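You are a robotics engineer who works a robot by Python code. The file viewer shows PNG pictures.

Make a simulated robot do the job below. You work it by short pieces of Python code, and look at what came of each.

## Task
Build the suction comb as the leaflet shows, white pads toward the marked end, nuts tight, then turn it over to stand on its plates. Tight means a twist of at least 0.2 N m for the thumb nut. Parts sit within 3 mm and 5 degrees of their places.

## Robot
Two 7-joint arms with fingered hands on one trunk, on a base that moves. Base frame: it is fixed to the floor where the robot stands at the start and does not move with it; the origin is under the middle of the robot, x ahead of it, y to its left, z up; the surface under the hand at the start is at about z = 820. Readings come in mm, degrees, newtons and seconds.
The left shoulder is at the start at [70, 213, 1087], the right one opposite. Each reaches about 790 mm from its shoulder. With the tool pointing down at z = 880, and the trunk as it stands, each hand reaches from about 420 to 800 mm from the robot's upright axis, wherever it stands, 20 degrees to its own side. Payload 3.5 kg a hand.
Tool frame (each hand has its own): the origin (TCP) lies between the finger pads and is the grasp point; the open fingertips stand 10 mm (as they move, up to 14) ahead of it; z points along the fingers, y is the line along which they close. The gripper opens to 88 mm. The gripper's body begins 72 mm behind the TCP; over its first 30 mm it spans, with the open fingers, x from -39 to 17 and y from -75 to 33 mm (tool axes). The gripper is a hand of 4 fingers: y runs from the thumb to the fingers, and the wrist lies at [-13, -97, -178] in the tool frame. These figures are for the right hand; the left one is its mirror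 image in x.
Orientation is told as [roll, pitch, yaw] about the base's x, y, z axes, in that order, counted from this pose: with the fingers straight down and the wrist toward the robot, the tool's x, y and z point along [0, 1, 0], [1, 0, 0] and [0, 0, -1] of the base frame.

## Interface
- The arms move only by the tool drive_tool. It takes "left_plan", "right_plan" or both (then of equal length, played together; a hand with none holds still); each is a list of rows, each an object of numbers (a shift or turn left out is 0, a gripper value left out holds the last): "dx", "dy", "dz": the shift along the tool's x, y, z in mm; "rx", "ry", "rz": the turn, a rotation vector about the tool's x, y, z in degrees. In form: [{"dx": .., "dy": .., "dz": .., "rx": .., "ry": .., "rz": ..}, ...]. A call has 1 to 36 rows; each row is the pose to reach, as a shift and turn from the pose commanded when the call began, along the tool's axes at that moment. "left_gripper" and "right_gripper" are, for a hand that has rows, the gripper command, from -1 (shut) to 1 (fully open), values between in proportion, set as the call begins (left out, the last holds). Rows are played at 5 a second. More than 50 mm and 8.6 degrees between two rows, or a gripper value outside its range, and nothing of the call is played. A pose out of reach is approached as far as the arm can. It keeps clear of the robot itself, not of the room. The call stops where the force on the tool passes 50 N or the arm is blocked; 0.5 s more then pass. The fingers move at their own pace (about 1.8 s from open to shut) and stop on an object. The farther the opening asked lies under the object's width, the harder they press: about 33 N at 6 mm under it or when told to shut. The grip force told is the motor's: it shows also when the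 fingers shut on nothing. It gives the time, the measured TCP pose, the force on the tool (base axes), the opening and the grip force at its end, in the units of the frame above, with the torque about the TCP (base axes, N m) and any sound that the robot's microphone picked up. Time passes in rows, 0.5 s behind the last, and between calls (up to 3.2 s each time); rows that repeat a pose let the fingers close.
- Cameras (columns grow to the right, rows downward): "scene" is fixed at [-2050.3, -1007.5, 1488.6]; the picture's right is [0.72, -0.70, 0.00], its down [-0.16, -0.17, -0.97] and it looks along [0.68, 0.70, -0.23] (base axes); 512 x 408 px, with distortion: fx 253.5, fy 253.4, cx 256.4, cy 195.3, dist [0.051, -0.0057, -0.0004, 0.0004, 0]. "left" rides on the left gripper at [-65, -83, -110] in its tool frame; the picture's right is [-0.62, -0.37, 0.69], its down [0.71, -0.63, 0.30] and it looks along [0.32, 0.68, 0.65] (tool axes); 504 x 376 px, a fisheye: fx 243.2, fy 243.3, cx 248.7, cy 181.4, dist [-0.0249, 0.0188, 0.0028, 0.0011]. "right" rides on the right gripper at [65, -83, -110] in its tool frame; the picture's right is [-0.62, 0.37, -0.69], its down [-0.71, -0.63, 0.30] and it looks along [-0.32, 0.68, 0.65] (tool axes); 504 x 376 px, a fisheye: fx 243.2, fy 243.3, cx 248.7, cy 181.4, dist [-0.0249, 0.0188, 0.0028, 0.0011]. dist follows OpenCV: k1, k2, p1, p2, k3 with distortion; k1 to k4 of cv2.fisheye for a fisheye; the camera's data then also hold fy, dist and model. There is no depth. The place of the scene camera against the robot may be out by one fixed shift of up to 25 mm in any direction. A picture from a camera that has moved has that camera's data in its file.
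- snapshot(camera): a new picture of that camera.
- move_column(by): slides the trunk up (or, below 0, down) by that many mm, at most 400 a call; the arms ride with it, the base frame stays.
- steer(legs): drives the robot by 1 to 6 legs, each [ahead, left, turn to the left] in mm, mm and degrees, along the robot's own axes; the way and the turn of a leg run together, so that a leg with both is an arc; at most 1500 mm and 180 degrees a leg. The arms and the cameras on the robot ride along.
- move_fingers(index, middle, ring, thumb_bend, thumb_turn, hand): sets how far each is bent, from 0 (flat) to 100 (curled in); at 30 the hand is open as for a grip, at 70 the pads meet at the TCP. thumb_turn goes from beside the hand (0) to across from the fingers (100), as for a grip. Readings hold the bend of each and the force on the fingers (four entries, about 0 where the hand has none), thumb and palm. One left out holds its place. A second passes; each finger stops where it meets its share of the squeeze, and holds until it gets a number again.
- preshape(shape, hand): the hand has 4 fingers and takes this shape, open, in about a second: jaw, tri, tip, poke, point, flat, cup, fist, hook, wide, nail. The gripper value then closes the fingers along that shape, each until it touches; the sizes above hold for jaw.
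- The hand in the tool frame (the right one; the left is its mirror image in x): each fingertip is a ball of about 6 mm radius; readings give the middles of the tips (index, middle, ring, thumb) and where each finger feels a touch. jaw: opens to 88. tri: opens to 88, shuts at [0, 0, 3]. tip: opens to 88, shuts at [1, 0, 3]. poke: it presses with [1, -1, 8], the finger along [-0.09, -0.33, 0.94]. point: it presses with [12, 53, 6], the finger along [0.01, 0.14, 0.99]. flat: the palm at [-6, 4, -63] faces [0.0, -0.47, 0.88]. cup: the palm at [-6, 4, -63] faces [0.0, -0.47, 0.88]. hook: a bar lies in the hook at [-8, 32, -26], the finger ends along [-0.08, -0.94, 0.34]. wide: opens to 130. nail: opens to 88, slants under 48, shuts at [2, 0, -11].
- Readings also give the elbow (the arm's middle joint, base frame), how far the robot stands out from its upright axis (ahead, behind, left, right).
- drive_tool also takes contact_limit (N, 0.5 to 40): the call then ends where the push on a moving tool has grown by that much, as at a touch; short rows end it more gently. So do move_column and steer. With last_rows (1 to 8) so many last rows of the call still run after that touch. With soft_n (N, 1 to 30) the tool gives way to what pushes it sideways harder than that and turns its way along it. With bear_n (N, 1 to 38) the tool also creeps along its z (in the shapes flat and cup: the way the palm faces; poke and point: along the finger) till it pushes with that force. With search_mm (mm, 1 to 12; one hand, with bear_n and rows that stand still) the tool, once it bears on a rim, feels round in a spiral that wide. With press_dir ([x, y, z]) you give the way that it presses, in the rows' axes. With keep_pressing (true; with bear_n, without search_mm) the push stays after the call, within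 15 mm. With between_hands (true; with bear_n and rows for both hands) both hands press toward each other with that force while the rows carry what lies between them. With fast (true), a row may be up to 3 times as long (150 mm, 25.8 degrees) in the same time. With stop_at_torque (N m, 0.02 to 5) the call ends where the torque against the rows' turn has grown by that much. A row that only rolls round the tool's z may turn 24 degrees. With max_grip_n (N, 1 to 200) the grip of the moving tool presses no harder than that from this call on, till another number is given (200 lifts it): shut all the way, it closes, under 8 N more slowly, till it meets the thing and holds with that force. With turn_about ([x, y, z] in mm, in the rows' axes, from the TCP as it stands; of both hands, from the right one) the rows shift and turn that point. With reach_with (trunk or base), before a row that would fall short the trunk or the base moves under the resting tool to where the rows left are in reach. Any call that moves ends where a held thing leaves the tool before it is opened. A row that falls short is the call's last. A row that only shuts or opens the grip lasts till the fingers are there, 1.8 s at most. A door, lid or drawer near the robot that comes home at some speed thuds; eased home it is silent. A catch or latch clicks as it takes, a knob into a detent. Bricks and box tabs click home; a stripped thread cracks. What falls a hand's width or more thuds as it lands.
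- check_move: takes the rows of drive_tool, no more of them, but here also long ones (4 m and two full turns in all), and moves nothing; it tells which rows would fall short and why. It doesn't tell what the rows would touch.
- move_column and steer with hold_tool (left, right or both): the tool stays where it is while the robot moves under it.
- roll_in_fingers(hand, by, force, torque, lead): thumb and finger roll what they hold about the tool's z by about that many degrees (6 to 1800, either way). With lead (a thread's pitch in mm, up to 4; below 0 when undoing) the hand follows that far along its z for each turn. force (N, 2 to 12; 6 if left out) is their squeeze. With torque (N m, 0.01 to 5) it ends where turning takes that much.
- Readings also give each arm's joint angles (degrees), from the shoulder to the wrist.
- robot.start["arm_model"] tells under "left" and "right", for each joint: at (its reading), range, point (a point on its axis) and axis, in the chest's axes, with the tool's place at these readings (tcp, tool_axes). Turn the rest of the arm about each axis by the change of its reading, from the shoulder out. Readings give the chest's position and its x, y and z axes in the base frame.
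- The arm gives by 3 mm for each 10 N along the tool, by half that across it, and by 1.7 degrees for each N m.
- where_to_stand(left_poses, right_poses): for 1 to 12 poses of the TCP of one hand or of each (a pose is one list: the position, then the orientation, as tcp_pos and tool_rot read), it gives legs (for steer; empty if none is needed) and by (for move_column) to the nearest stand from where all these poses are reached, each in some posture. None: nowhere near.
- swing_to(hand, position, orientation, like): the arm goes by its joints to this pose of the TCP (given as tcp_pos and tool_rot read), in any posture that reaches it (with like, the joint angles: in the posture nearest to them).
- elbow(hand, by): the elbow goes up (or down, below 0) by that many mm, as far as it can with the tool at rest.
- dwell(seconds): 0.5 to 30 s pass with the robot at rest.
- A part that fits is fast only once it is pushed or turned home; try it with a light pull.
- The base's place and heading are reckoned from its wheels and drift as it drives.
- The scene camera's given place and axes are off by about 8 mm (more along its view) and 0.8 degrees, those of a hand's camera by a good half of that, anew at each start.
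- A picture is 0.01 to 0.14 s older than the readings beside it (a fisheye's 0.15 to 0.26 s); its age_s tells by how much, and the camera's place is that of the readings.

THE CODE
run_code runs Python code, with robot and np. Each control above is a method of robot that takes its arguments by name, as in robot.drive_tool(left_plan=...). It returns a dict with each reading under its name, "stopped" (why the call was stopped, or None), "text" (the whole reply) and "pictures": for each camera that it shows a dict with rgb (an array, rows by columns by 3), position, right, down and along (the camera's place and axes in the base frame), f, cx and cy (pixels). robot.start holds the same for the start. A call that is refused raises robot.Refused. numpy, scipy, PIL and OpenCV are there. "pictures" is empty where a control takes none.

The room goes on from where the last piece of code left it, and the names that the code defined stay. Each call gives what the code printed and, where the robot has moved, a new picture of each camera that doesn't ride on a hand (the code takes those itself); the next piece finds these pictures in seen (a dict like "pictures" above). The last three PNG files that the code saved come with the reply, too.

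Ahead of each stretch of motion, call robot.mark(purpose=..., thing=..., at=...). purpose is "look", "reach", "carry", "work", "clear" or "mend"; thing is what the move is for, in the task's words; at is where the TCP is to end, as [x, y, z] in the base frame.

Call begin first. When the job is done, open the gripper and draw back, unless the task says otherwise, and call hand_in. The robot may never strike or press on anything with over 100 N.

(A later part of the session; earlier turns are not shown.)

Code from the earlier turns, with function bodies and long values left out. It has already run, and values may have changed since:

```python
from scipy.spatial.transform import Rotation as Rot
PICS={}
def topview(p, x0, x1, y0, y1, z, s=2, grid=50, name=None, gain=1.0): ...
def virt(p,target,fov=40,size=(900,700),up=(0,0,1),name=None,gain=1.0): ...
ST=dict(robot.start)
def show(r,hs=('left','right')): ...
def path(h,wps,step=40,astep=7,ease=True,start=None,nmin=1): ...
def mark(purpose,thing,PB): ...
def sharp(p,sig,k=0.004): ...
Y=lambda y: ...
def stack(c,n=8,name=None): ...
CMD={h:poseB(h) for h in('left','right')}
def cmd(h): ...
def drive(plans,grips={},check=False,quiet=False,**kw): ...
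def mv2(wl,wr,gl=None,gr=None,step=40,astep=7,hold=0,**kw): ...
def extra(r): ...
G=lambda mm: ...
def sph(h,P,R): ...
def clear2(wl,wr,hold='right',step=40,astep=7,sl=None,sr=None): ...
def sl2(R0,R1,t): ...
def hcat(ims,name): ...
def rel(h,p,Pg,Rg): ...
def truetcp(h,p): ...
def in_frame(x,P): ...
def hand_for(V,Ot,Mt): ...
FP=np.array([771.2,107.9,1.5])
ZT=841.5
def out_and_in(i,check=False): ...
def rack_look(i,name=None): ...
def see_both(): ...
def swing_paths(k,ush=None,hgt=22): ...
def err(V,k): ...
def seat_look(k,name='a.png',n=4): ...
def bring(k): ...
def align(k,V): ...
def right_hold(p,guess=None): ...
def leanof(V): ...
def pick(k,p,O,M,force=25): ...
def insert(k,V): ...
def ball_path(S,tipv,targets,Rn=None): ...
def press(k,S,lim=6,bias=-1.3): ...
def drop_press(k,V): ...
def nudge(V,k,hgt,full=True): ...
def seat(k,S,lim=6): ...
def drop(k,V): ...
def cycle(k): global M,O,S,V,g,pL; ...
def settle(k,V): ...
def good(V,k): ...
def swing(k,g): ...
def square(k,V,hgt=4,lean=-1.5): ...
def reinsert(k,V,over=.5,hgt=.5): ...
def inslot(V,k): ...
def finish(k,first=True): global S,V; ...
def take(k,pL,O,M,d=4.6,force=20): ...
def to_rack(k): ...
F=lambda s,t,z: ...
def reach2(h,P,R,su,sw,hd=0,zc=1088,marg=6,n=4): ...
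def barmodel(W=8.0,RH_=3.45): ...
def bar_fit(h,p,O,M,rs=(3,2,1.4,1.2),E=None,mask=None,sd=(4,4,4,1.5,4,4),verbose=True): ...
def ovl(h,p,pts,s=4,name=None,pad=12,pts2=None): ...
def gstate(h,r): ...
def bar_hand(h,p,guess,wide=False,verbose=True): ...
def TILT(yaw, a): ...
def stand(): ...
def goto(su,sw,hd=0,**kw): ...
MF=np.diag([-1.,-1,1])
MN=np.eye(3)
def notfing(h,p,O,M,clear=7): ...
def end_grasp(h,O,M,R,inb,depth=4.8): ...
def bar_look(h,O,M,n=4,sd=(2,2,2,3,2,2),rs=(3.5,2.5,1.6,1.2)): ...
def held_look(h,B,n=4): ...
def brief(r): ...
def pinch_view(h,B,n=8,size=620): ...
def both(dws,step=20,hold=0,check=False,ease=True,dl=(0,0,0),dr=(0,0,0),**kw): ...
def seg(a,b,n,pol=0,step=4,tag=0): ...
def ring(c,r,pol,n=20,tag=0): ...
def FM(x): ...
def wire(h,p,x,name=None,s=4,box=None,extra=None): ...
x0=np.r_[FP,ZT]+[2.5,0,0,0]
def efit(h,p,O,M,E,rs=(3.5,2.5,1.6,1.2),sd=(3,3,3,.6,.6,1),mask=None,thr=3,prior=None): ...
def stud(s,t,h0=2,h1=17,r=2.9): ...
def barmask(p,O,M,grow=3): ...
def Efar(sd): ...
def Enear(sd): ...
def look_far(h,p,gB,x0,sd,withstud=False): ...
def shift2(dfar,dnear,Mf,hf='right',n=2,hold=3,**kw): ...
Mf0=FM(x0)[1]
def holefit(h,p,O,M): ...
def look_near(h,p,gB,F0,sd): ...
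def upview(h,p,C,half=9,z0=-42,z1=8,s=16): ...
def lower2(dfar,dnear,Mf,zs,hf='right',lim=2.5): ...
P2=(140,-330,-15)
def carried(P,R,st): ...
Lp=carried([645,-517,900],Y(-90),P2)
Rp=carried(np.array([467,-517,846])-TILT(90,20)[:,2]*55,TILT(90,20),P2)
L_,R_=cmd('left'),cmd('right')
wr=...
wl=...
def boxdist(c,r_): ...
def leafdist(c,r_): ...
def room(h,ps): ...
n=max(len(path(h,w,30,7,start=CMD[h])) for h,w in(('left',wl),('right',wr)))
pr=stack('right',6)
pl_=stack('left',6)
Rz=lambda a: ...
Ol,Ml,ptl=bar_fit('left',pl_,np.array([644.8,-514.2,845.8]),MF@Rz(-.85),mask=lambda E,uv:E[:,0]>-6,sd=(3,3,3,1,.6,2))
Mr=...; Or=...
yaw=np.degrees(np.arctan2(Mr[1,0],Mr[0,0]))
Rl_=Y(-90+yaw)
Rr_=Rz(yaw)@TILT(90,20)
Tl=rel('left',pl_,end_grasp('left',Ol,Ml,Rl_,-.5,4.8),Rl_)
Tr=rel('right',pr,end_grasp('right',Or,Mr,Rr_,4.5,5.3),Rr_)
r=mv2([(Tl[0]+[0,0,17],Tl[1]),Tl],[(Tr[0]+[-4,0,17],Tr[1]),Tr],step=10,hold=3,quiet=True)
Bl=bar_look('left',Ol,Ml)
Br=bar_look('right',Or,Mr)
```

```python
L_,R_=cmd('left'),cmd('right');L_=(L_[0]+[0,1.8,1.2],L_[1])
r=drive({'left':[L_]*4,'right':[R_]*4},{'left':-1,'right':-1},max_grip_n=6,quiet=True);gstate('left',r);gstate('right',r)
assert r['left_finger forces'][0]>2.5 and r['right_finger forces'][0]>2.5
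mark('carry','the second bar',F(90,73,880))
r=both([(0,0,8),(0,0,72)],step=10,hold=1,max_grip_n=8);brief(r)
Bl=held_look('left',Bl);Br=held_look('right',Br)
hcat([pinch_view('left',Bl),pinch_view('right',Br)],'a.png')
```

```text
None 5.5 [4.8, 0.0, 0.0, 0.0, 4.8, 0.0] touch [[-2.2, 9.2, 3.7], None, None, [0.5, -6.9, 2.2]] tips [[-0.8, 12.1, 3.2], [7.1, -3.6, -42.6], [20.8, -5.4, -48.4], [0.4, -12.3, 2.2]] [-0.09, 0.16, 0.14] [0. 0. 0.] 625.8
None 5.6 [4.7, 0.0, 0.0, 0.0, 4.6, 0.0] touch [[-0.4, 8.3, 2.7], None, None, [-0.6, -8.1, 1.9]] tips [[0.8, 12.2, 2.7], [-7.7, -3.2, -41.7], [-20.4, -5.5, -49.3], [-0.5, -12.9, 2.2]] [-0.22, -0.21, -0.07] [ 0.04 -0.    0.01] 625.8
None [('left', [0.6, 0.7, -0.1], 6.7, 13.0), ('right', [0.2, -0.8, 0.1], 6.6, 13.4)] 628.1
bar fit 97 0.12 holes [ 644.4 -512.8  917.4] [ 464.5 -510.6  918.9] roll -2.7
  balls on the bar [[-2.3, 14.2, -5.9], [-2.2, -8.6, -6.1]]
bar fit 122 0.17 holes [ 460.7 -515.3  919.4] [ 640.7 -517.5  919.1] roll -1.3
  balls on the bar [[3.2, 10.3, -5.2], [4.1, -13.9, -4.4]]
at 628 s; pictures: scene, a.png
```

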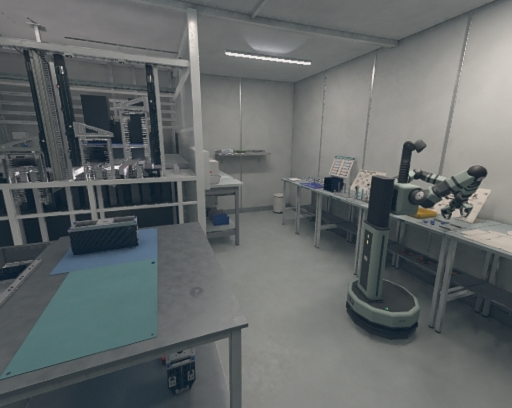

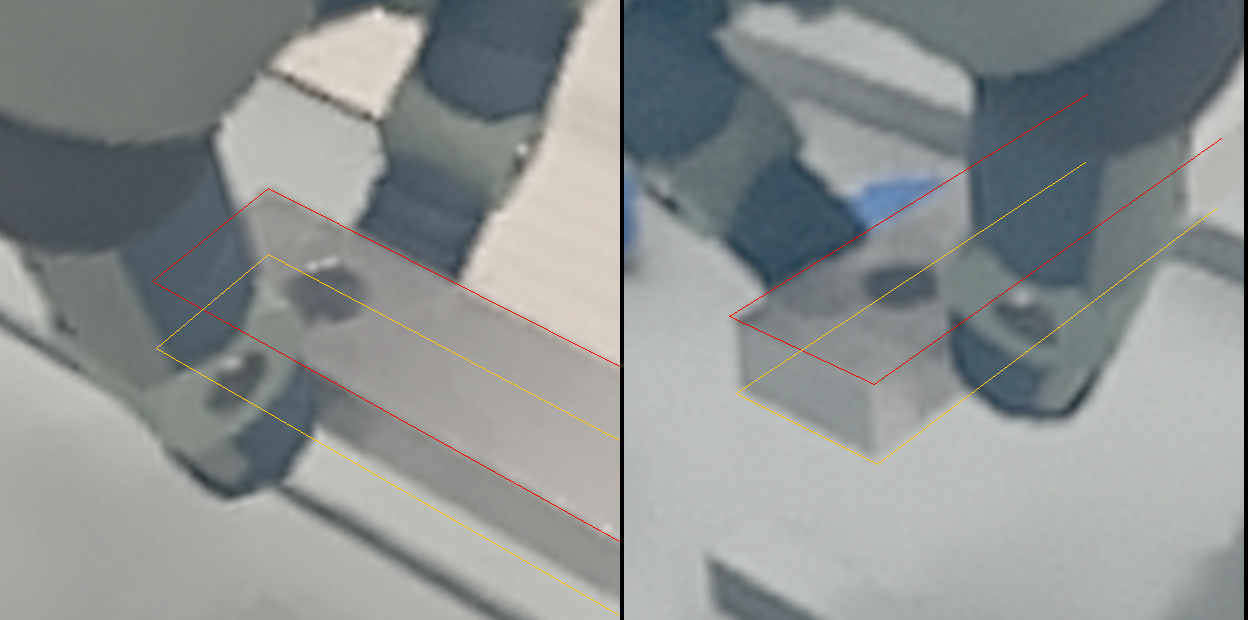

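```python
r=goto(256,-26,0);brief(r)
Bl=held_look('left',Bl);c0=Bl['O']+90*Bl['M'][:,0];yw=np.degrees(np.arctan2(-Bl['M'][1,0],-Bl['M'][0,0]));c1=F(0,73,880)+[2.5,10,0];d=c1-c0;tn=1.5-yw;print(d.round(1),tn)
W=[(d[0]*.35,35,70,tn*.4),(d[0]*.8,95,98,tn*.85),(d[0],d[1]-25,98,tn),(d[0],d[1]+8,72,tn),(d[0],d[1]+6,d[2]+25,tn),(*d,tn)]
def both_plan(dws,step=20):
    L_,R_=cmd('left'),cmd('right');c=(L_[0]+R_[0])/2
    ps=path('left',[(c+np.array(d[:3],float),Rz(d[3] if len(d)>3 else 0)) for d in dws],step,2,True,(c,np.eye(3)))
    return {h:[(P+Q@(X[0]-c),Q@X[1]) for P,Q in ps] for h,X in(('left',L_),('right',R_))}
pl=both_plan(W,24);print(len(pl['left']),room('left',pl['left']),room('right',pl['right']))
print([round(boxdist(np.linspace(a[0],b[0],20)-[0,0,3],np.full(20,9.))) for a,b in zip(pl['left'],pl['right'])]);print(both(W,step=24,check=True))
```

```text
leg [ 80.4 318.5  15. ] -> [259.7 -24.1] 0.2 None [ 264.5  -23.8 1095.3] 630.7
None [('left', [-0.4, 0.6, -0.2], 6.7, 13.0), ('right', [-0.7, 0.0, -0.6], 6.7, 13.4)] 630.7
bar fit 97 0.11 holes [796.5 -69.3 921. ] [ 622.1 -113.8  921.3] roll -4.6
  balls on the bar [[-3.9, 16.8, -8.1], [-5.5, -6.0, -8.5]]
[ 62.5 282.4 -41.2] -12.791355031744711
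22 [[ 65  67  73  83  75  66  60  49  35  28  30  32  33  36  38  40  33  27  23  22  22  22]
 [ 41  46  51  56  54  54  59  70  86 102 120 139 158 178 194 209 207 204 202 200 196 194]] [[138 125 119 116  99  82  65  48  42  38  37  35  33  31  37  43  34  25  21  14  10   9]
 [209 214 219 224 221 220 221 226 233 242 253 265 278 292 299 306 299 290 280 270 261 258]]
[106, 98, 91, 94, 85, 77, 68, 51, 32, 19, 19, 19, 19, 20, 30, 38, 26, 14, 14, 13, 9, 7]
every row is in reach
True
at 631 s; pictures: scene
```

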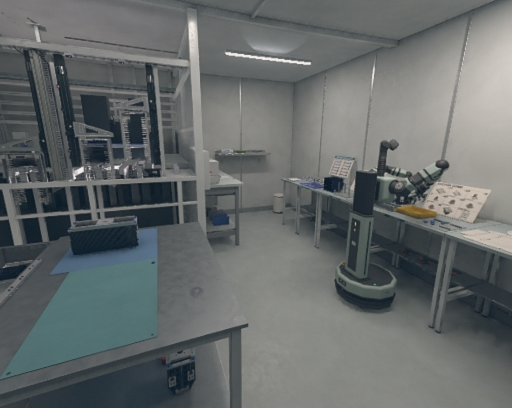

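```python
L_,R_=cmd('left'),cmd('right');c0=(L_[0]+R_[0])/2;c1=F(2,73,879)+[2.5,10,0];d=c1-c0;tn=1.5-np.degrees(np.arctan2(*(L_[0]-R_[0])[[1,0]]));print(d.round(1),tn,np.linalg.norm(L_[0]-R_[0]))
tn=-12.5
W=[(d[0]*.35,35,72,tn*.4),(d[0]*.8,95,102,tn*.85),(d[0],d[1]-25,102,tn),(d[0],d[1]+8,74,tn),(d[0],d[1]+6,d[2]+25,tn),(*d,tn)]
pl=both_plan(W,24);print(room('right',pl['right'])[0],[round(boxdist(np.linspace(a[0],b[0],20)-[0,0,3],np.full(20,9.))) for a,b in zip(pl['left'],pl['right'])])
assert both(W,step=24,check=True)
mark('carry','the second bar',F(90,73,880))
r=both(W,step=24,hold=3);brief(r)
pl_=stack('left',8);pr=stack('right',8)
def look_far(h,p,gB,x0,sd,withstud=False):
    P,R=truetcp(h,p)
    O,M,pb=bar_fit(h,p,P+R@gB[0],R@gB[1],rs=(4,2.5,1.6,1.2),mask=lambda E,uv:(E[:,6]!=0)&((E[:,0]>90)|(E[:,1]*gB[1][1,1]>-1.5))|((E[:,0]>14)&(E[:,0]<160)),sd=(1.5,1,1.5,4,2,2));m=barmask(p,O,M)
    Of,Mf,pf,res=efit(h,p,*x0,Efar(sd),mask=lambda E,uv:(m[np.clip(uv[:,1].round().astype(int),0,375),np.clip(uv[:,0].round().astype(int),0,503)]==0));print(res)
    far=Mf.T@(O-8*M[:,2]-Of)-[90,73*sd,20];near=Mf.T@(O+180*M[:,0]-8*M[:,2]-Of)-[-90,73*sd,20];print('frame',Of.round(1),np.degrees(Rot.from_matrix(Mf).as_rotvec()).round(2),'far hole - stud tip',far.round(2),'near',near.round(2),'in hand',(R.T@(O-P)).round(1))
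    return dict(p=p,O=O,M=M,pb=pb,pf=pf,F=(Of,Mf),far=far,near=near,g=(R.T@(O-P),R.T@M))
wire('left',pl_,x0,'a.png',4,(200,0,490,270));wire('right',pr,x0,'b.png',5,(60,170,290,376));print(Bl['g'][0])
```

```text
[ 59.7 286.6 -36.9] -13.27794064799279 182.58962182993864
[138 125 121 118 101  85  69  51  47  43  41  39  38  36  42  47  40  30  27  19  14  13] [106, 98, 91, 95, 86, 78, 70, 52, 33, 23, 23, 23, 23, 24, 34, 41, 32, 20, 18, 17, 13, 11]
every row is in reach
None [('left', [-1.8, 0.4, -0.4], 7.0, 10.8), ('right', [1.6, 0.2, -1.5], 6.5, 13.4)] 636.1
[-4.75423724 -3.99767974 -6.19478774]
at 636 s; pictures: scene, a.png, b.png
```

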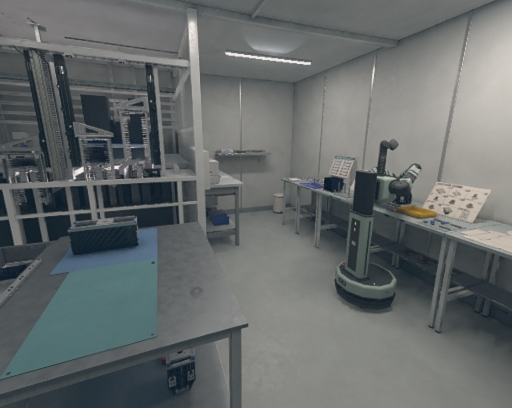

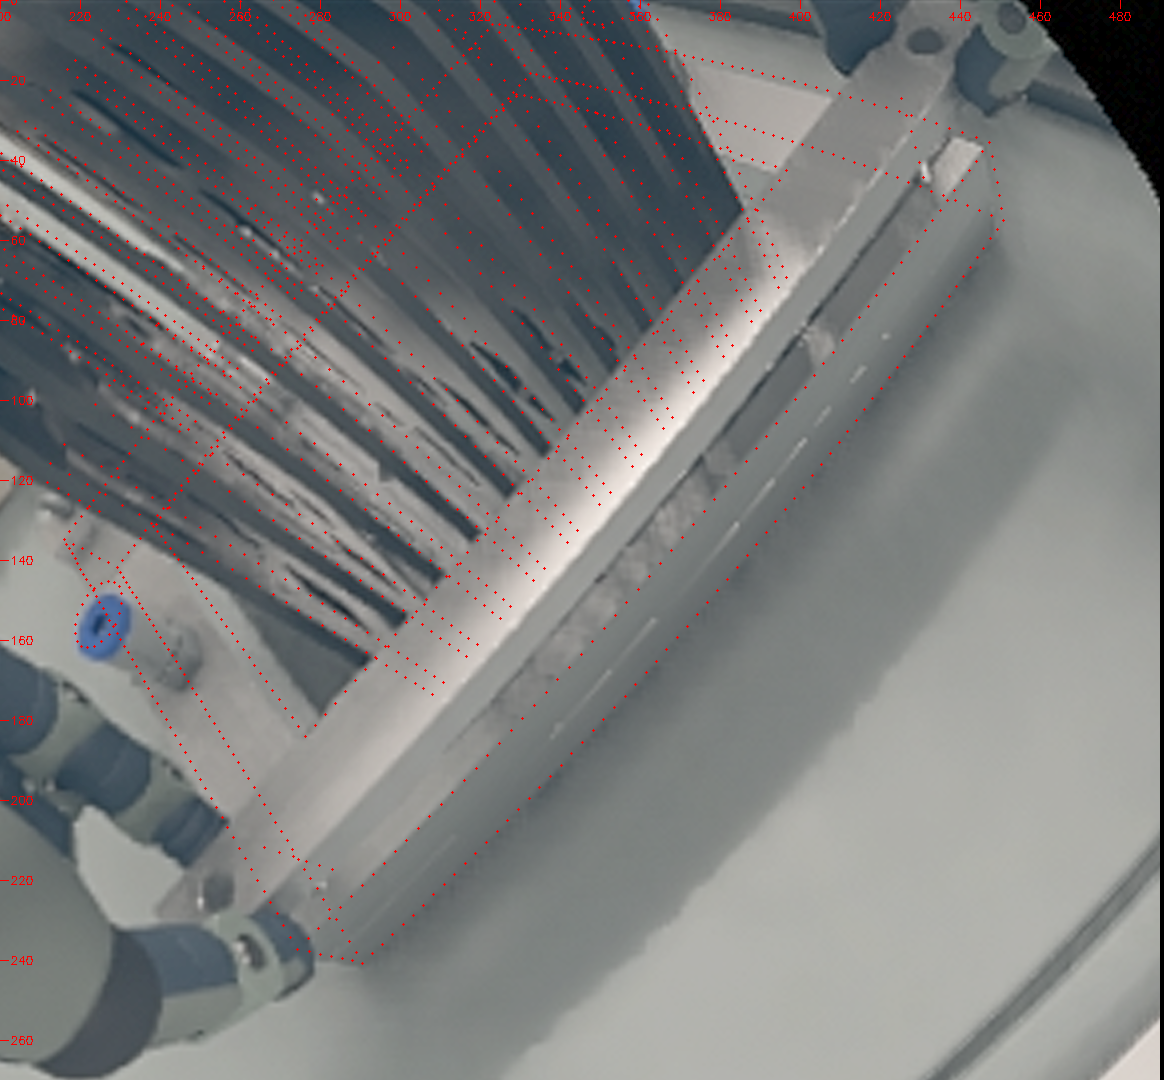

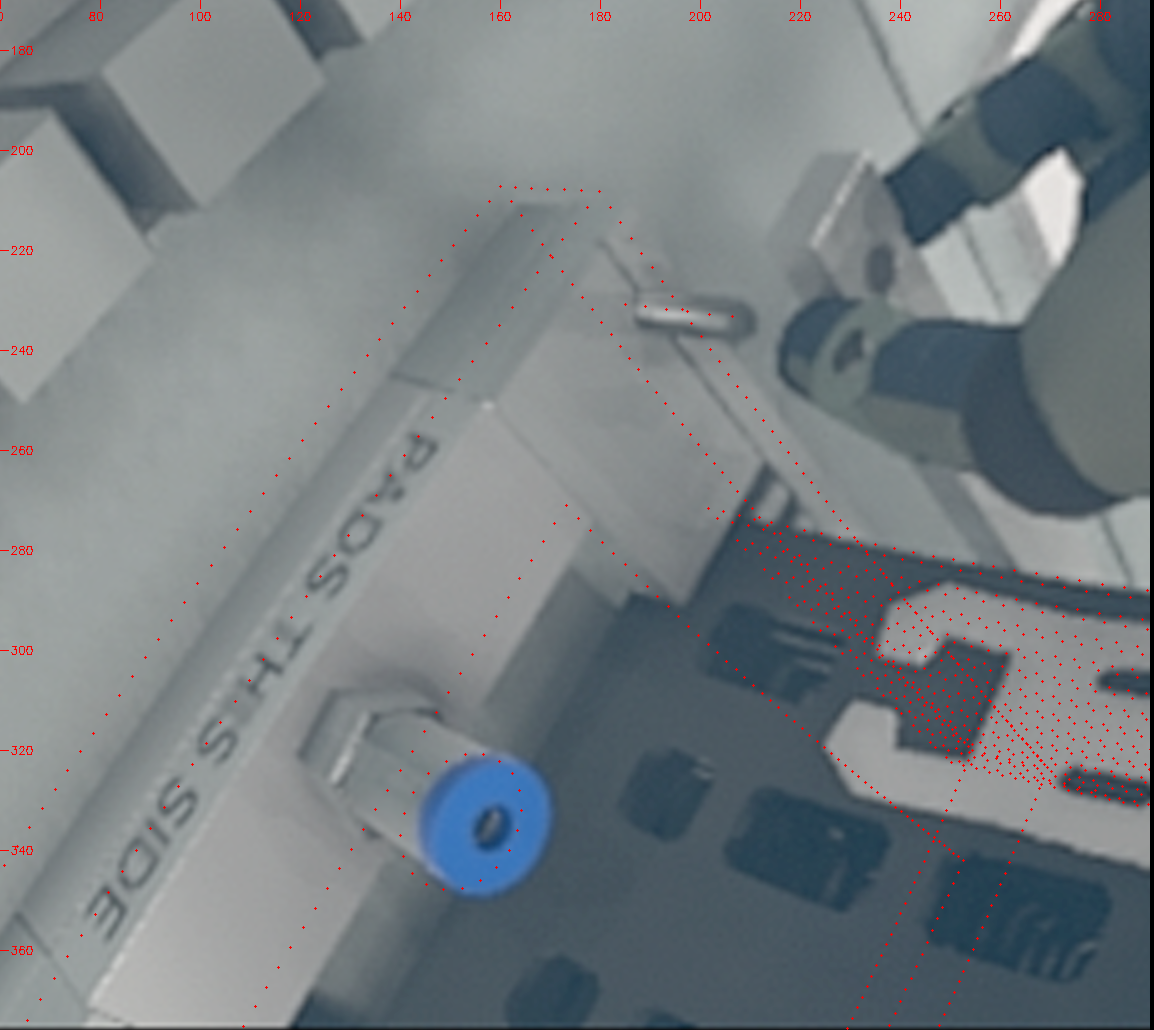

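```python
gB=(np.array([-1.5,-.8,-2.8]),Bl['g'][1])
A=look_far('left',pl_,gB,FM(x0+[-1,-1,0,0]),1);A=look_far('left',pl_,A['g'],A['F'],1);ovl('left',pl_,A['pb'],4,'a.png',pts2=A['pf'])
N_=look_near('right',pr,Br['g'],FM(x0+[2.5,0,0,2.5]),1);ovl('right',pr,N_['pts'],5,'b.png',pts2=N_['pf']);print(ST['left_fingertips'],ST['left_touch'])
```

```text
bar fit 100 0.14 holes [865.1 194.5 876.6] [685.2 190.8 880.4] roll -1.0
{1: (37, 0.02), 2: (5, 0.03), 3: (2, 0.51), 4: (4, -0.28), 6: (3, 0.34), 10: (29, -0.22), 11: (55, -0.01)}
frame [773.2 105.7 842.3] [-2.57  0.2   1.44] far hole - stud tip [ 3.86 12.37 10.55] near [ 3.89 13.01 13.71] in hand [-1.   1.5  0.6]
bar fit 103 0.15 holes [865.3 194.3 876.4] [685.4 190.9 880.6] roll -1.0
{1: (37, 0.01), 2: (5, 0.02), 3: (2, 0.49), 4: (4, -0.27), 6: (3, 0.33), 10: (29, -0.18), 11: (55, -0.01)}
frame [773.1 105.7 842.3] [-2.62  0.21  1.43] far hole - stud tip [ 4.02 12.19 10.42] near [ 4.06 13.12 13.92] in hand [-0.8  1.7  0.7]
near: hole - stud tip [-2.56  8.37  8.84] across the view 8.21 dir [-0.61  0.79  0.  ] frame [776.7 109.  844.5] {290: (14, -0.09)}
[[0.5, 12.4, 2.4], [7.0, -2.4, -49.6], [19.9, -3.4, -55.2], [0.2, -11.1, 3.6]] [[0.7, 9.0, 2.8], None, None, [0.0, -6.9, 3.4]]
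at 636 s; pictures: a.png, b.png
```

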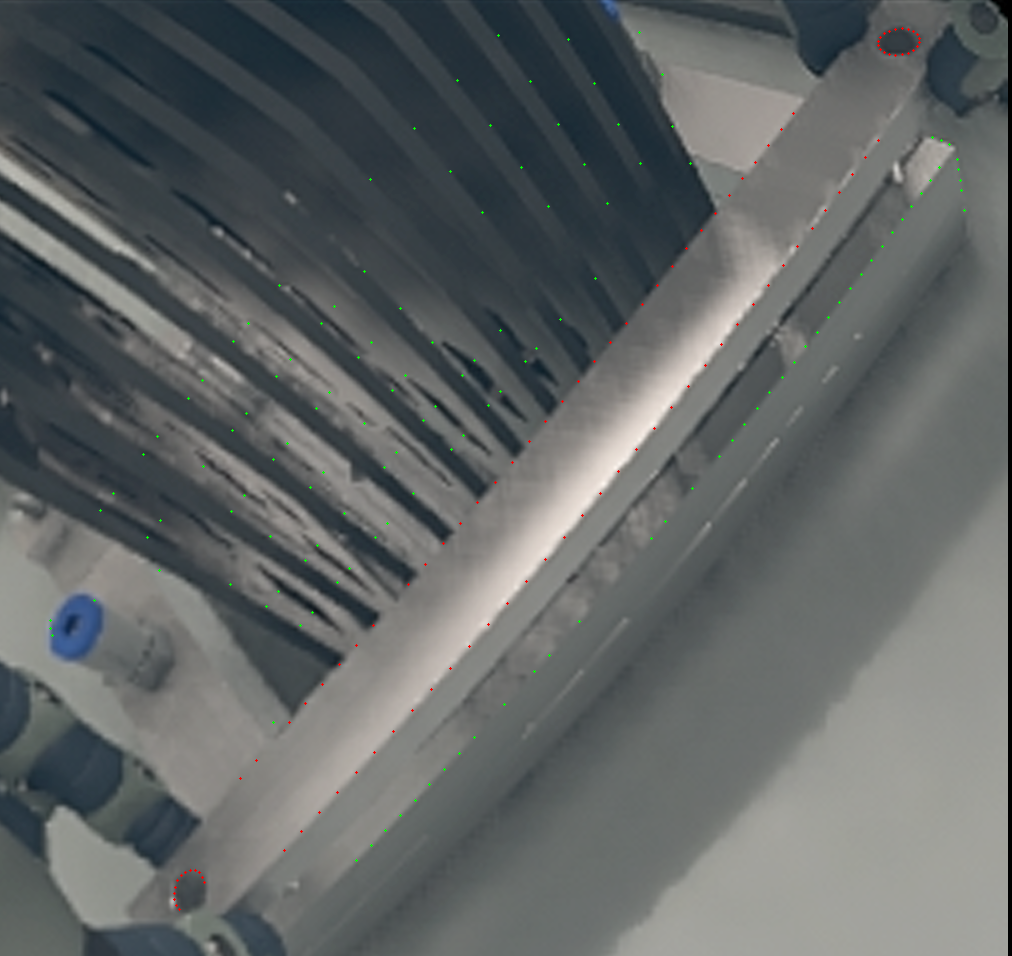

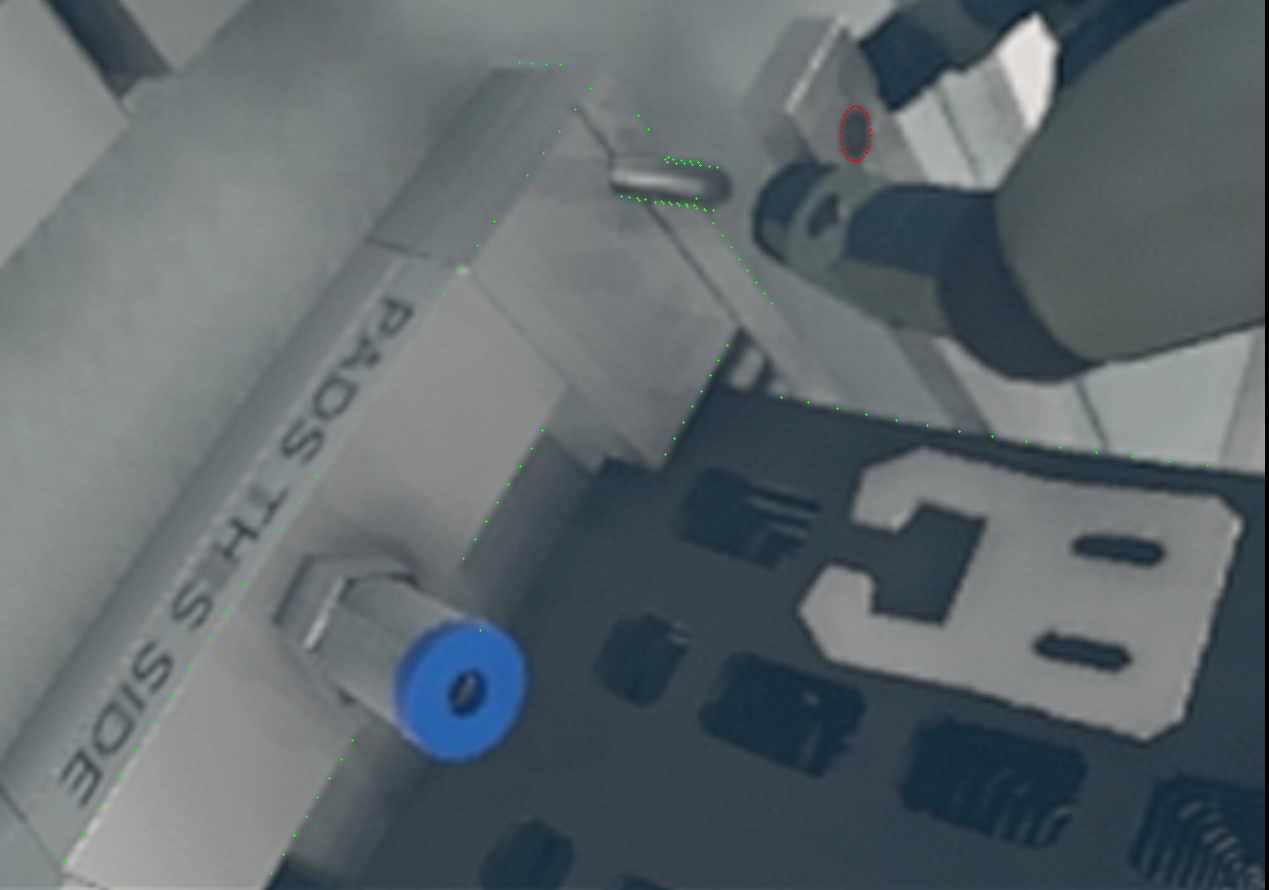

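```python
r=shift2([-1-.8,-10.6,-5.5],[-1+.8,-11.2,-6.5],Mf0,hf='left',n=3);brief(r)
pl_=stack('left',14);pr=stack('right',14)
def look_far2(h,p,gB,F0,sd):
    P,R=truetcp(h,p)
    O,M,pb=bar_fit(h,p,P+R@gB[0],R@gB[1],rs=(4,2.5,1.6,1.2),mask=lambda E,uv:(E[:,6]!=0)&((E[:,0]>90)|(E[:,1]*gB[1][1,1]>-1.5))|((E[:,0]>14)&(E[:,0]<160)),sd=(1.5,1,1.5,4,2,2));m=barmask(p,O,M)
    Of,Mf,pf,res=efit(h,p,*F0,Efar(sd),sd=(3,3,2,.1,.2,.5),mask=lambda E,uv:(m[np.clip(uv[:,1].round().astype(int),0,375),np.clip(uv[:,0].round().astype(int),0,503)]==0));print(res)
    far=Mf.T@(O-8*M[:,2]-Of)-[90,73*sd,20];near=Mf.T@(O+180*M[:,0]-8*M[:,2]-Of)-[-90,73*sd,20];print('frame',Of.round(1),np.degrees(Rot.from_matrix(Mf).as_rotvec()).round(2),'far hole - stud tip',far.round(2),'near',near.round(2),'in hand',(R.T@(O-P)).round(1))
    return dict(p=p,O=O,M=M,pb=pb,pf=pf,F=(Of,Mf),far=far,near=near,g=(R.T@(O-P),R.T@M))
A=look_far2('left',pl_,A['g'],FM(x0+[0,-1,0,0]),1);N_=look_near('right',pr,Br['g'],N_['F'],1)
vs=[upview('left',pl_,A['O']),upview('left',pl_,A['O']+180*A['M'][:,0]),upview('right',pr,N_['hole'])];hcat([v[0] for v in vs],'a.png');print([(Mf0.T@v[1]).round(2) for v in vs])
ovl('left',pl_,A['pb'],4,'b.png',pts2=A['pf'])
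```

```text
None [('left', [-1.1, -0.8, -0.4], 6.9, 10.7), ('right', [0.8, 0.6, -0.8], 6.9, 13.4)] 637.9
bar fit 92 0.2 holes [863.7 181.7 871. ] [683.7 176.6 873.5] roll -4.4
{1: (39, -0.03), 2: (2, 0.49), 3: (12, -0.13), 4: (5, 0.19), 10: (27, 0.11), 11: (59, 0.12)}
frame [774.5 107.  844.2] [ 0.05 -0.77  1.99] far hole - stud tip [ 1.87 -0.77 -2.44] near [1.95 0.43 2.47] in hand [-0.8  1.4  0.4]
near: hole - stud tip [-4.87 -3.78  2.89] across the view 0.34 dir [-0.66  0.75  0.  ] frame [775.  108.1 844.8] {290: (10, -0.04)}
[array([-0.8, -0.6,  0. ]), array([-0.61,  0.79,  0.  ]), array([ 0.65, -0.76,  0.  ])]
at 638 s; pictures: scene, a.png, b.png
```

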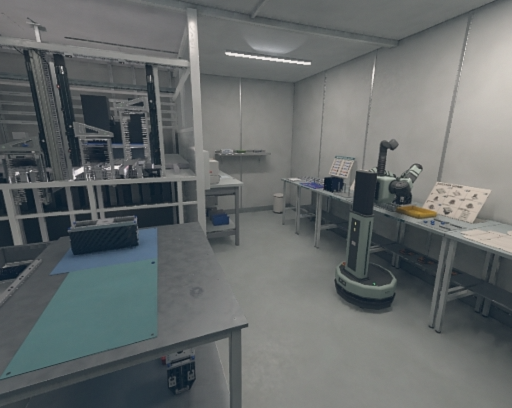

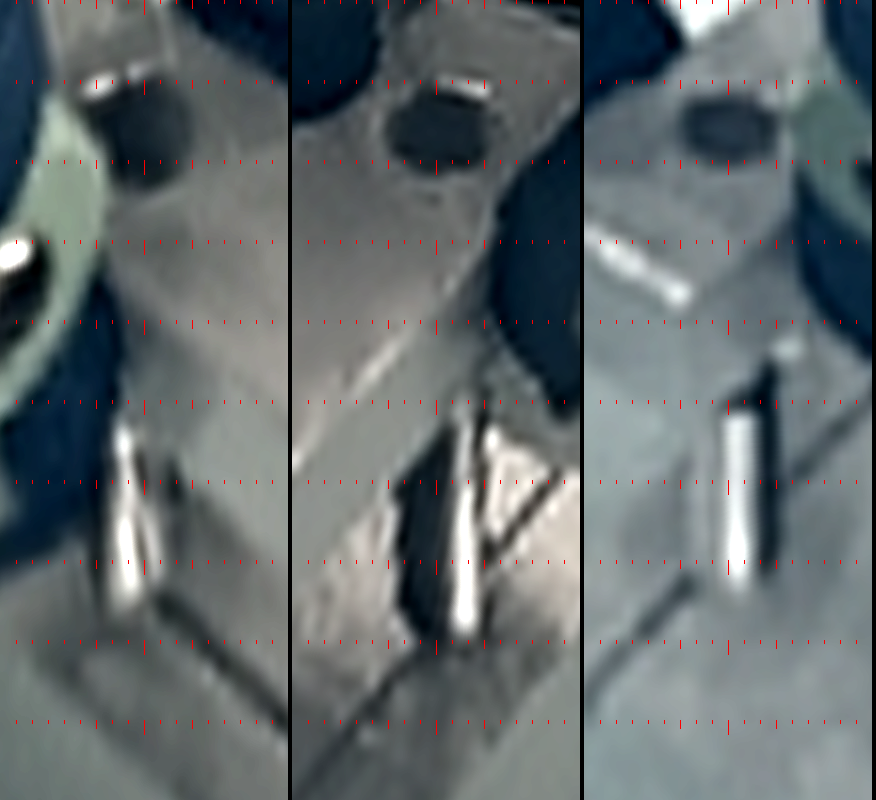

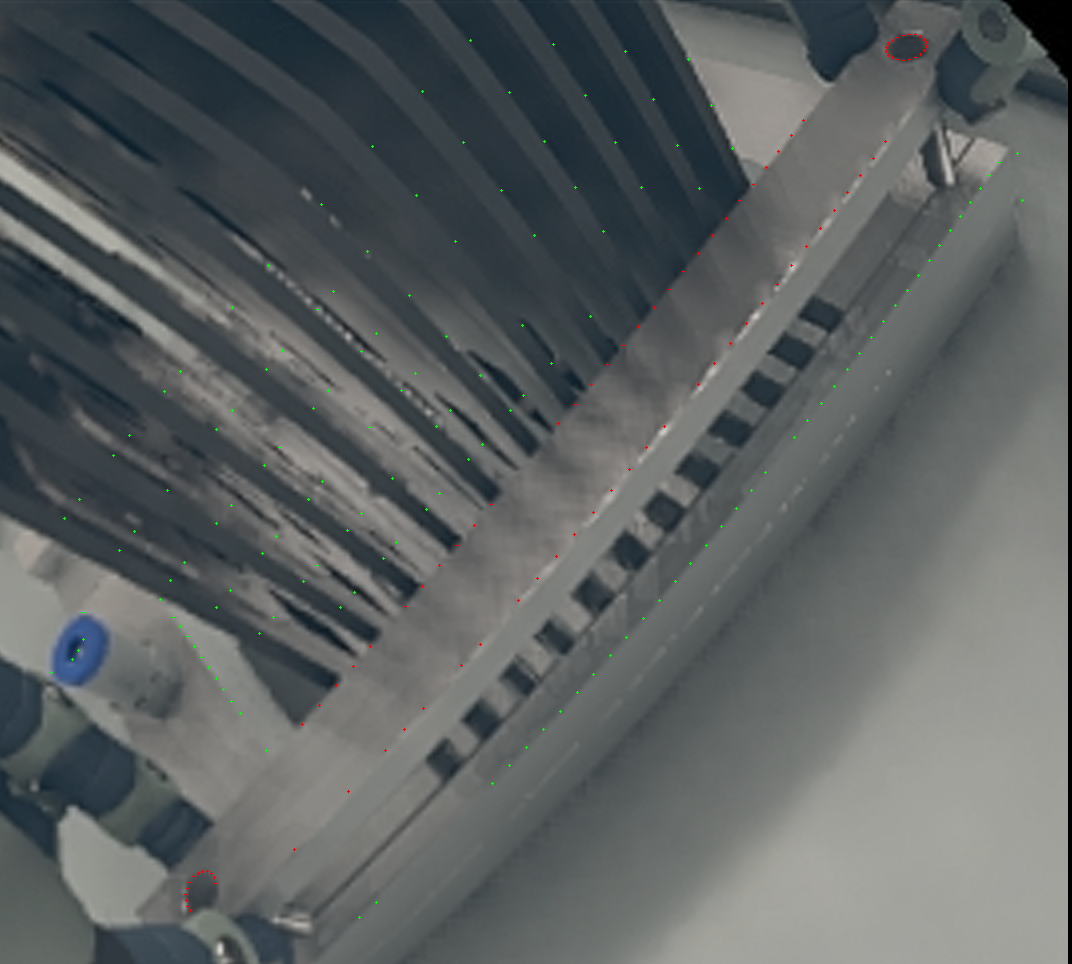

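```python
mark('work','the second bar',F(90,73,852))
r=lower2([.2,-.1,0],[.7,.3,0],Mf0,(1,2.5,4.5,7,10,13,15.5),hf='left',lim=3)
pr=stack('right',6);pl_=stack('left',6)
hcat([virt(sharp(pl_,.5),truetcp('left',pl_)[0]-[0,0,8],22,(800,800),gain=1.5)['rgb'],virt(sharp(pr,.8),truetcp('right',pr)[0]-[0,0,8],22,(800,800),gain=1.5)['rgb']],'c.png')
```

```text
stopped in row 5 (right hand): the force on the tool changed by as much as was asked; the commanded pose now lies on the row's line, as far along as the tool got [('left', [0.6, 0.0, 0.6], 7.5, 14.7), ('right', [-1.7, 0.6, 1.5], 7.1, 13.4)] 639.4
went [array([ 0.1, -1.3, -3.5]), array([-0. , -0.8, -2. ])] False
at 639 s; pictures: scene, c.png
```

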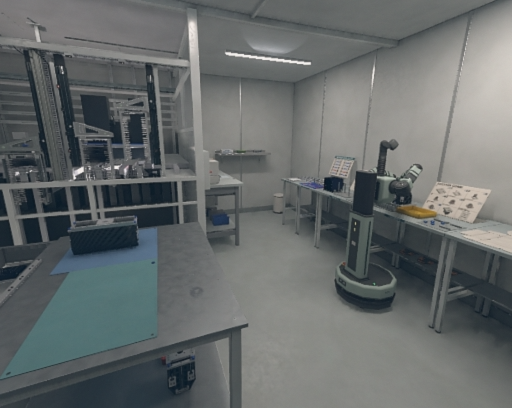

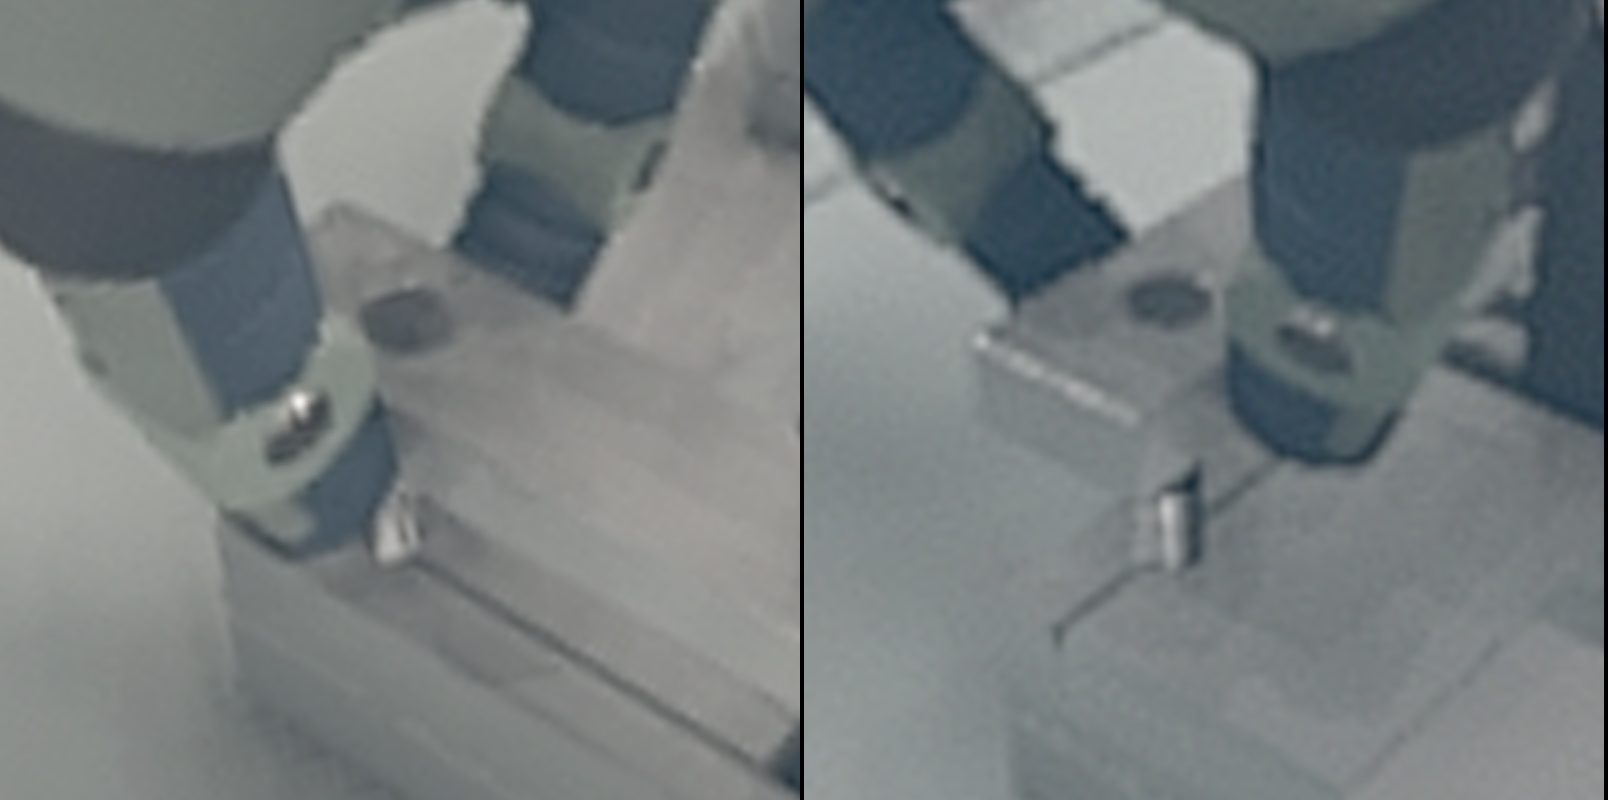

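```python
pl_=stack('left',16);pr=stack('right',16)
A=look_far2('left',pl_,A['g'],FM(x0+[0,-1,0,0]),1);N_=look_near('right',pr,Br['g'],N_['F'],1)
vs=[upview('left',pl_,A['O']),upview('left',pl_,A['O']+180*A['M'][:,0]),upview('right',pr,N_['hole'])];hcat([v[0] for v in vs],'a.png')
for p_,C in((pl_,A['O']),(pl_,A['O']+180*A['M'][:,0]),(pr,N_['hole'])):
    v=C-[0,0,28]-p_['position'];print('tan el at the base',round(-v[2]/np.hypot(v[0],v[1]),2),(Mf0.T@v/np.hypot(v[0],v[1])).round(2))
# the stud's height, from the free stud in the hover pictures
pq=PICS['l_barhov'];hcat([upview('left',pq,FM(x0)[0]+FM(x0)[1]@[-90,-73,20])[0]],'b.png');v=FM(x0)[0]+FM(x0)[1]@[-90,-73,10]-pq['position'];print(-v[2]/np.hypot(v[0],v[1]))
```

```text
bar fit 97 0.2 holes [863.  183.7 870.8] [683.1 177.9 872. ] roll -5.4
{1: (42, -0.07), 2: (1, 0.45), 3: (12, -0.19), 4: (10, -0.19), 6: (3, -0.18), 10: (43, -0.01), 11: (35, -0.02)}
frame [776.  109.3 839.4] [ 3.69 -1.58  2.64] far hole - stud tip [ 0.84 -0.61 -3.83] near [0.97 2.06 2.42] in hand [-1.   0.1 -1.6]
near: hole - stud tip [-5.47 -4.72  1.56] across the view 0.05 dir [-0.66  0.75  0.  ] frame [777.5 108.4 845.2] {290: (7, 0.27)}
tan el at the base 1.25 [ 0.61 -0.79 -1.25]
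tan el at the base 0.93 [-0.8  -0.61 -0.93]
tan el at the base 0.88 [ 0.76  0.65 -0.88]
0.830972885532162
at 639 s; pictures: a.png, b.png
```

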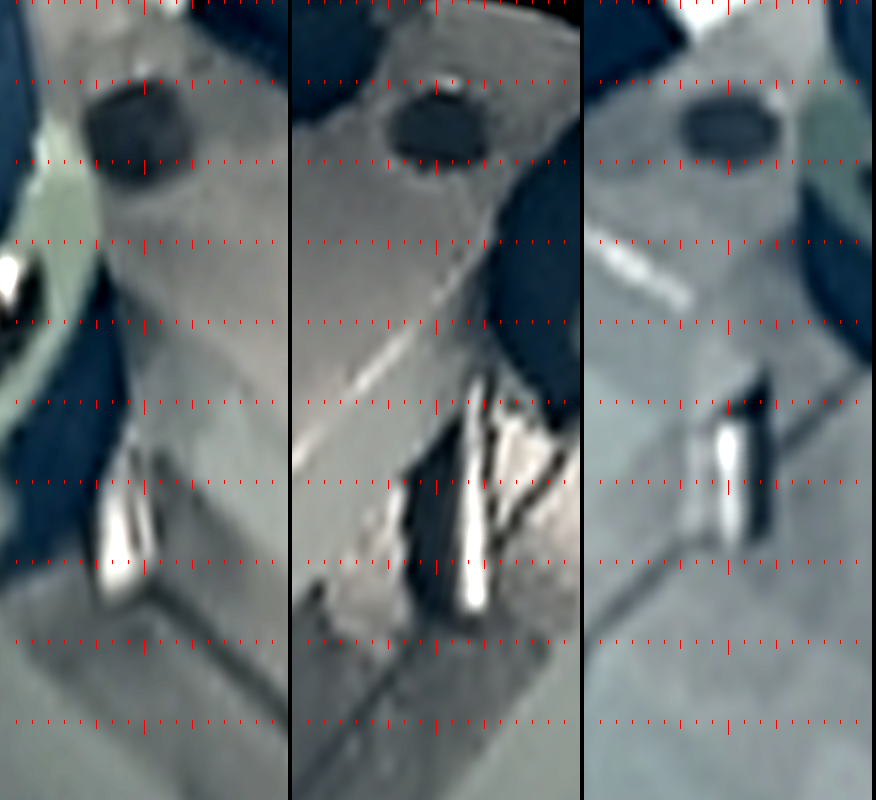

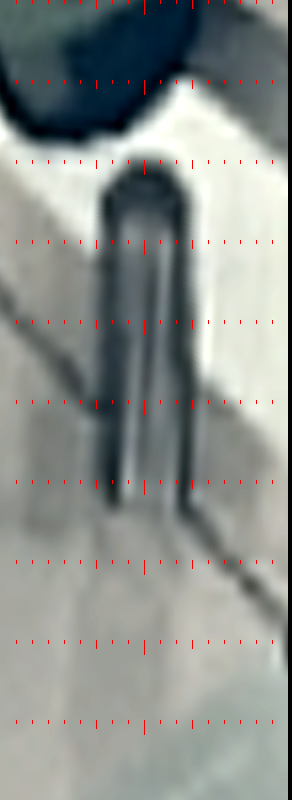

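```python
r=lower2([1.3,.4,0],[1.6,1.9,0],Mf0,(-.6,-.3,1.5,4,7,10,12.5),hf='left',lim=3.2)
pr=stack('right',6);pl_=stack('left',6)
hcat([virt(sharp(pl_,.5),truetcp('left',pl_)[0]-[0,0,8],22,(800,800),gain=1.5)['rgb'],virt(sharp(pr,.8),truetcp('right',pr)[0]-[0,0,8],22,(800,800),gain=1.5)['rgb']],'c.png')
```

```text
None [('left', [0.4, -0.1, -0.7], 7.2, 13.3), ('right', [-0.5, 0.2, -0.8], 6.9, 13.4)] 641.4
went [array([  1.8,   0.1, -12.5]), array([  2.2,   2.8, -12.2])] False
at 641 s; pictures: scene, c.png
```

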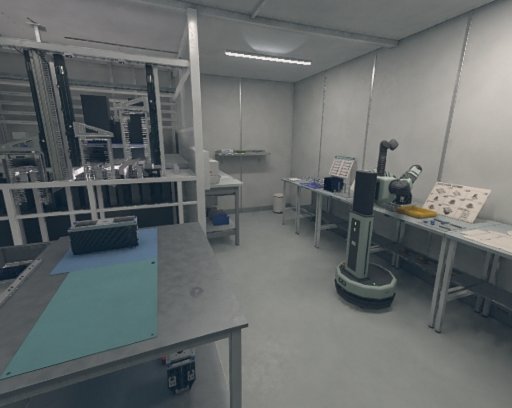

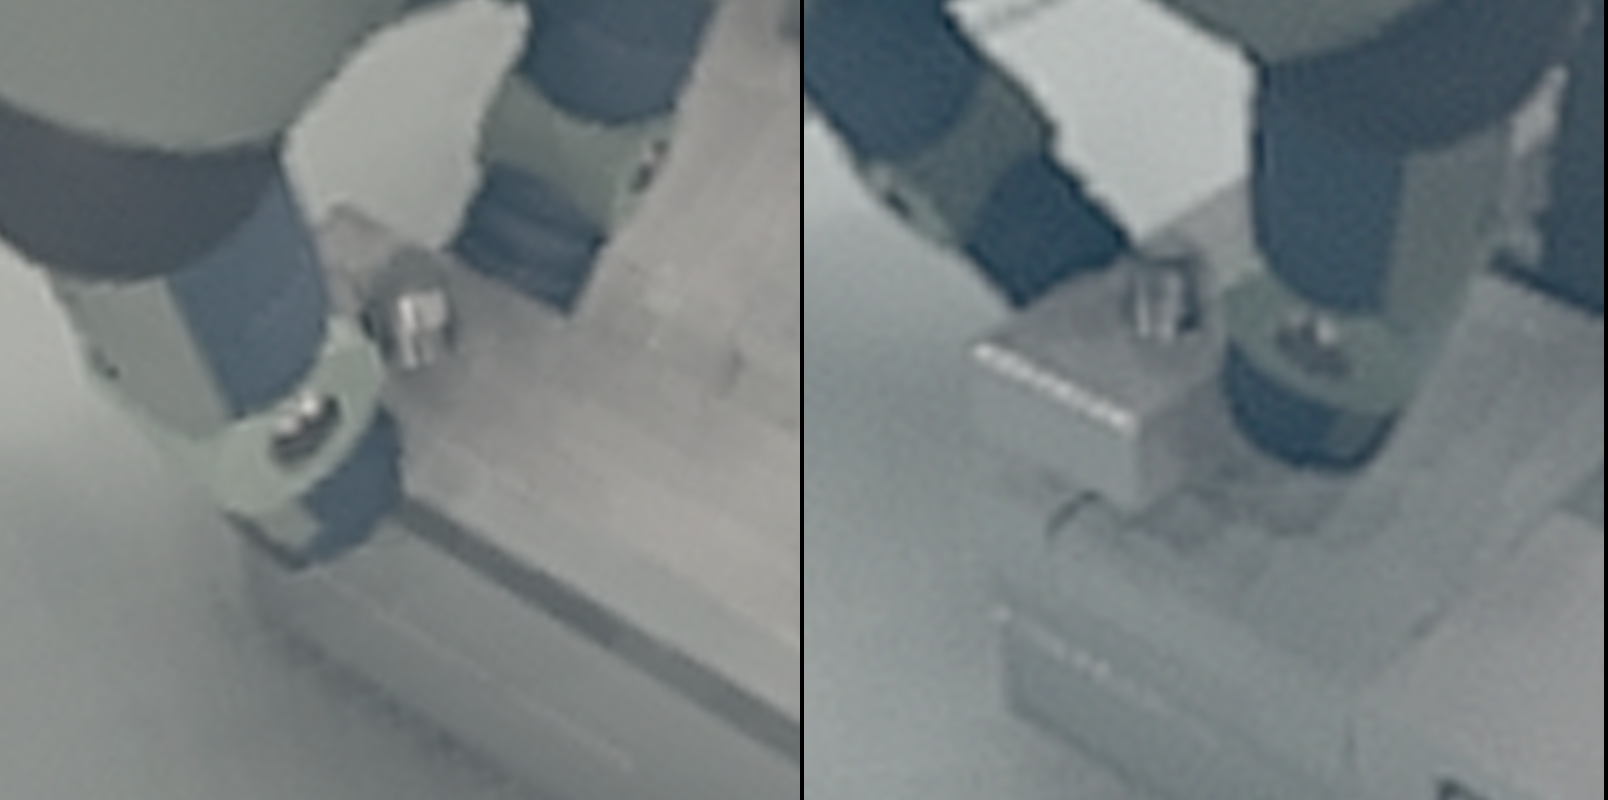

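```python
L_,R_=cmd('left'),cmd('right')
r=drive({'left':[(L_[0]-[0,0,z],L_[1]) for z in(1.5,3,3)],'right':[(R_[0]-[0,0,z],R_[1]) for z in(1.5,3,3)]},quiet=True);brief(r)
L_,R_=cmd('left'),cmd('right');mark('clear','the second bar',L_[0]+[0,0,22])
zs=(0,0,5,14,20)
r=drive({'left':[(L_[0]+[0,0,z],L_[1]) for z in zs],'right':[(R_[0]+[0,0,z],R_[1]) for z in zs]},{'left':G(32),'right':G(32)},quiet=True);brief(r);extra(r)
pr=stack('right',6,'r_bar2done');pl_=stack('left',6,'l_bar2done')
hcat([virt(sharp(pl_,.5),F(90,73,850),22,(700,700),gain=1.5)['rgb'],virt(sharp(pr,.8),F(-88,73,850),22,(700,700),gain=1.5)['rgb']],'c.png')
def blue(p):
    a=p['rgb'].astype(np.float32);return (a[...,2]-a[...,0])/(a.sum(2)/3+10)
pa,pb=PICS['r_bar0'],PICS['r_mishap']
hcat([virt(sharp(pb,.8),[575,-424,832],11,(500,500),gain=1.5)['rgb'],virt(sharp(pb,.8),[483,-355,832],7,(500,500),gain=1.5)['rgb'],virt(sharp(PICS['R3'],.8),[900,-200,850],40,(500,500))['rgb']],'a.png')
topview(sharp(pa,.8),450,610,-450,-330,838,6,10,'b.png')
```

```text
None [('left', [1.0, 1.3, 0.9], 7.4, 13.3), ('right', [-0.5, -0.0, -0.4], 6.9, 13.4)] 642.2
None [('left', [0.7, 0.2, -0.9], 0.0, 32.5), ('right', [0.4, -0.0, 0.0], 0.1, 31.6)] 644.7
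at 645 s; pictures: scene, c.png, a.png, b.png
```

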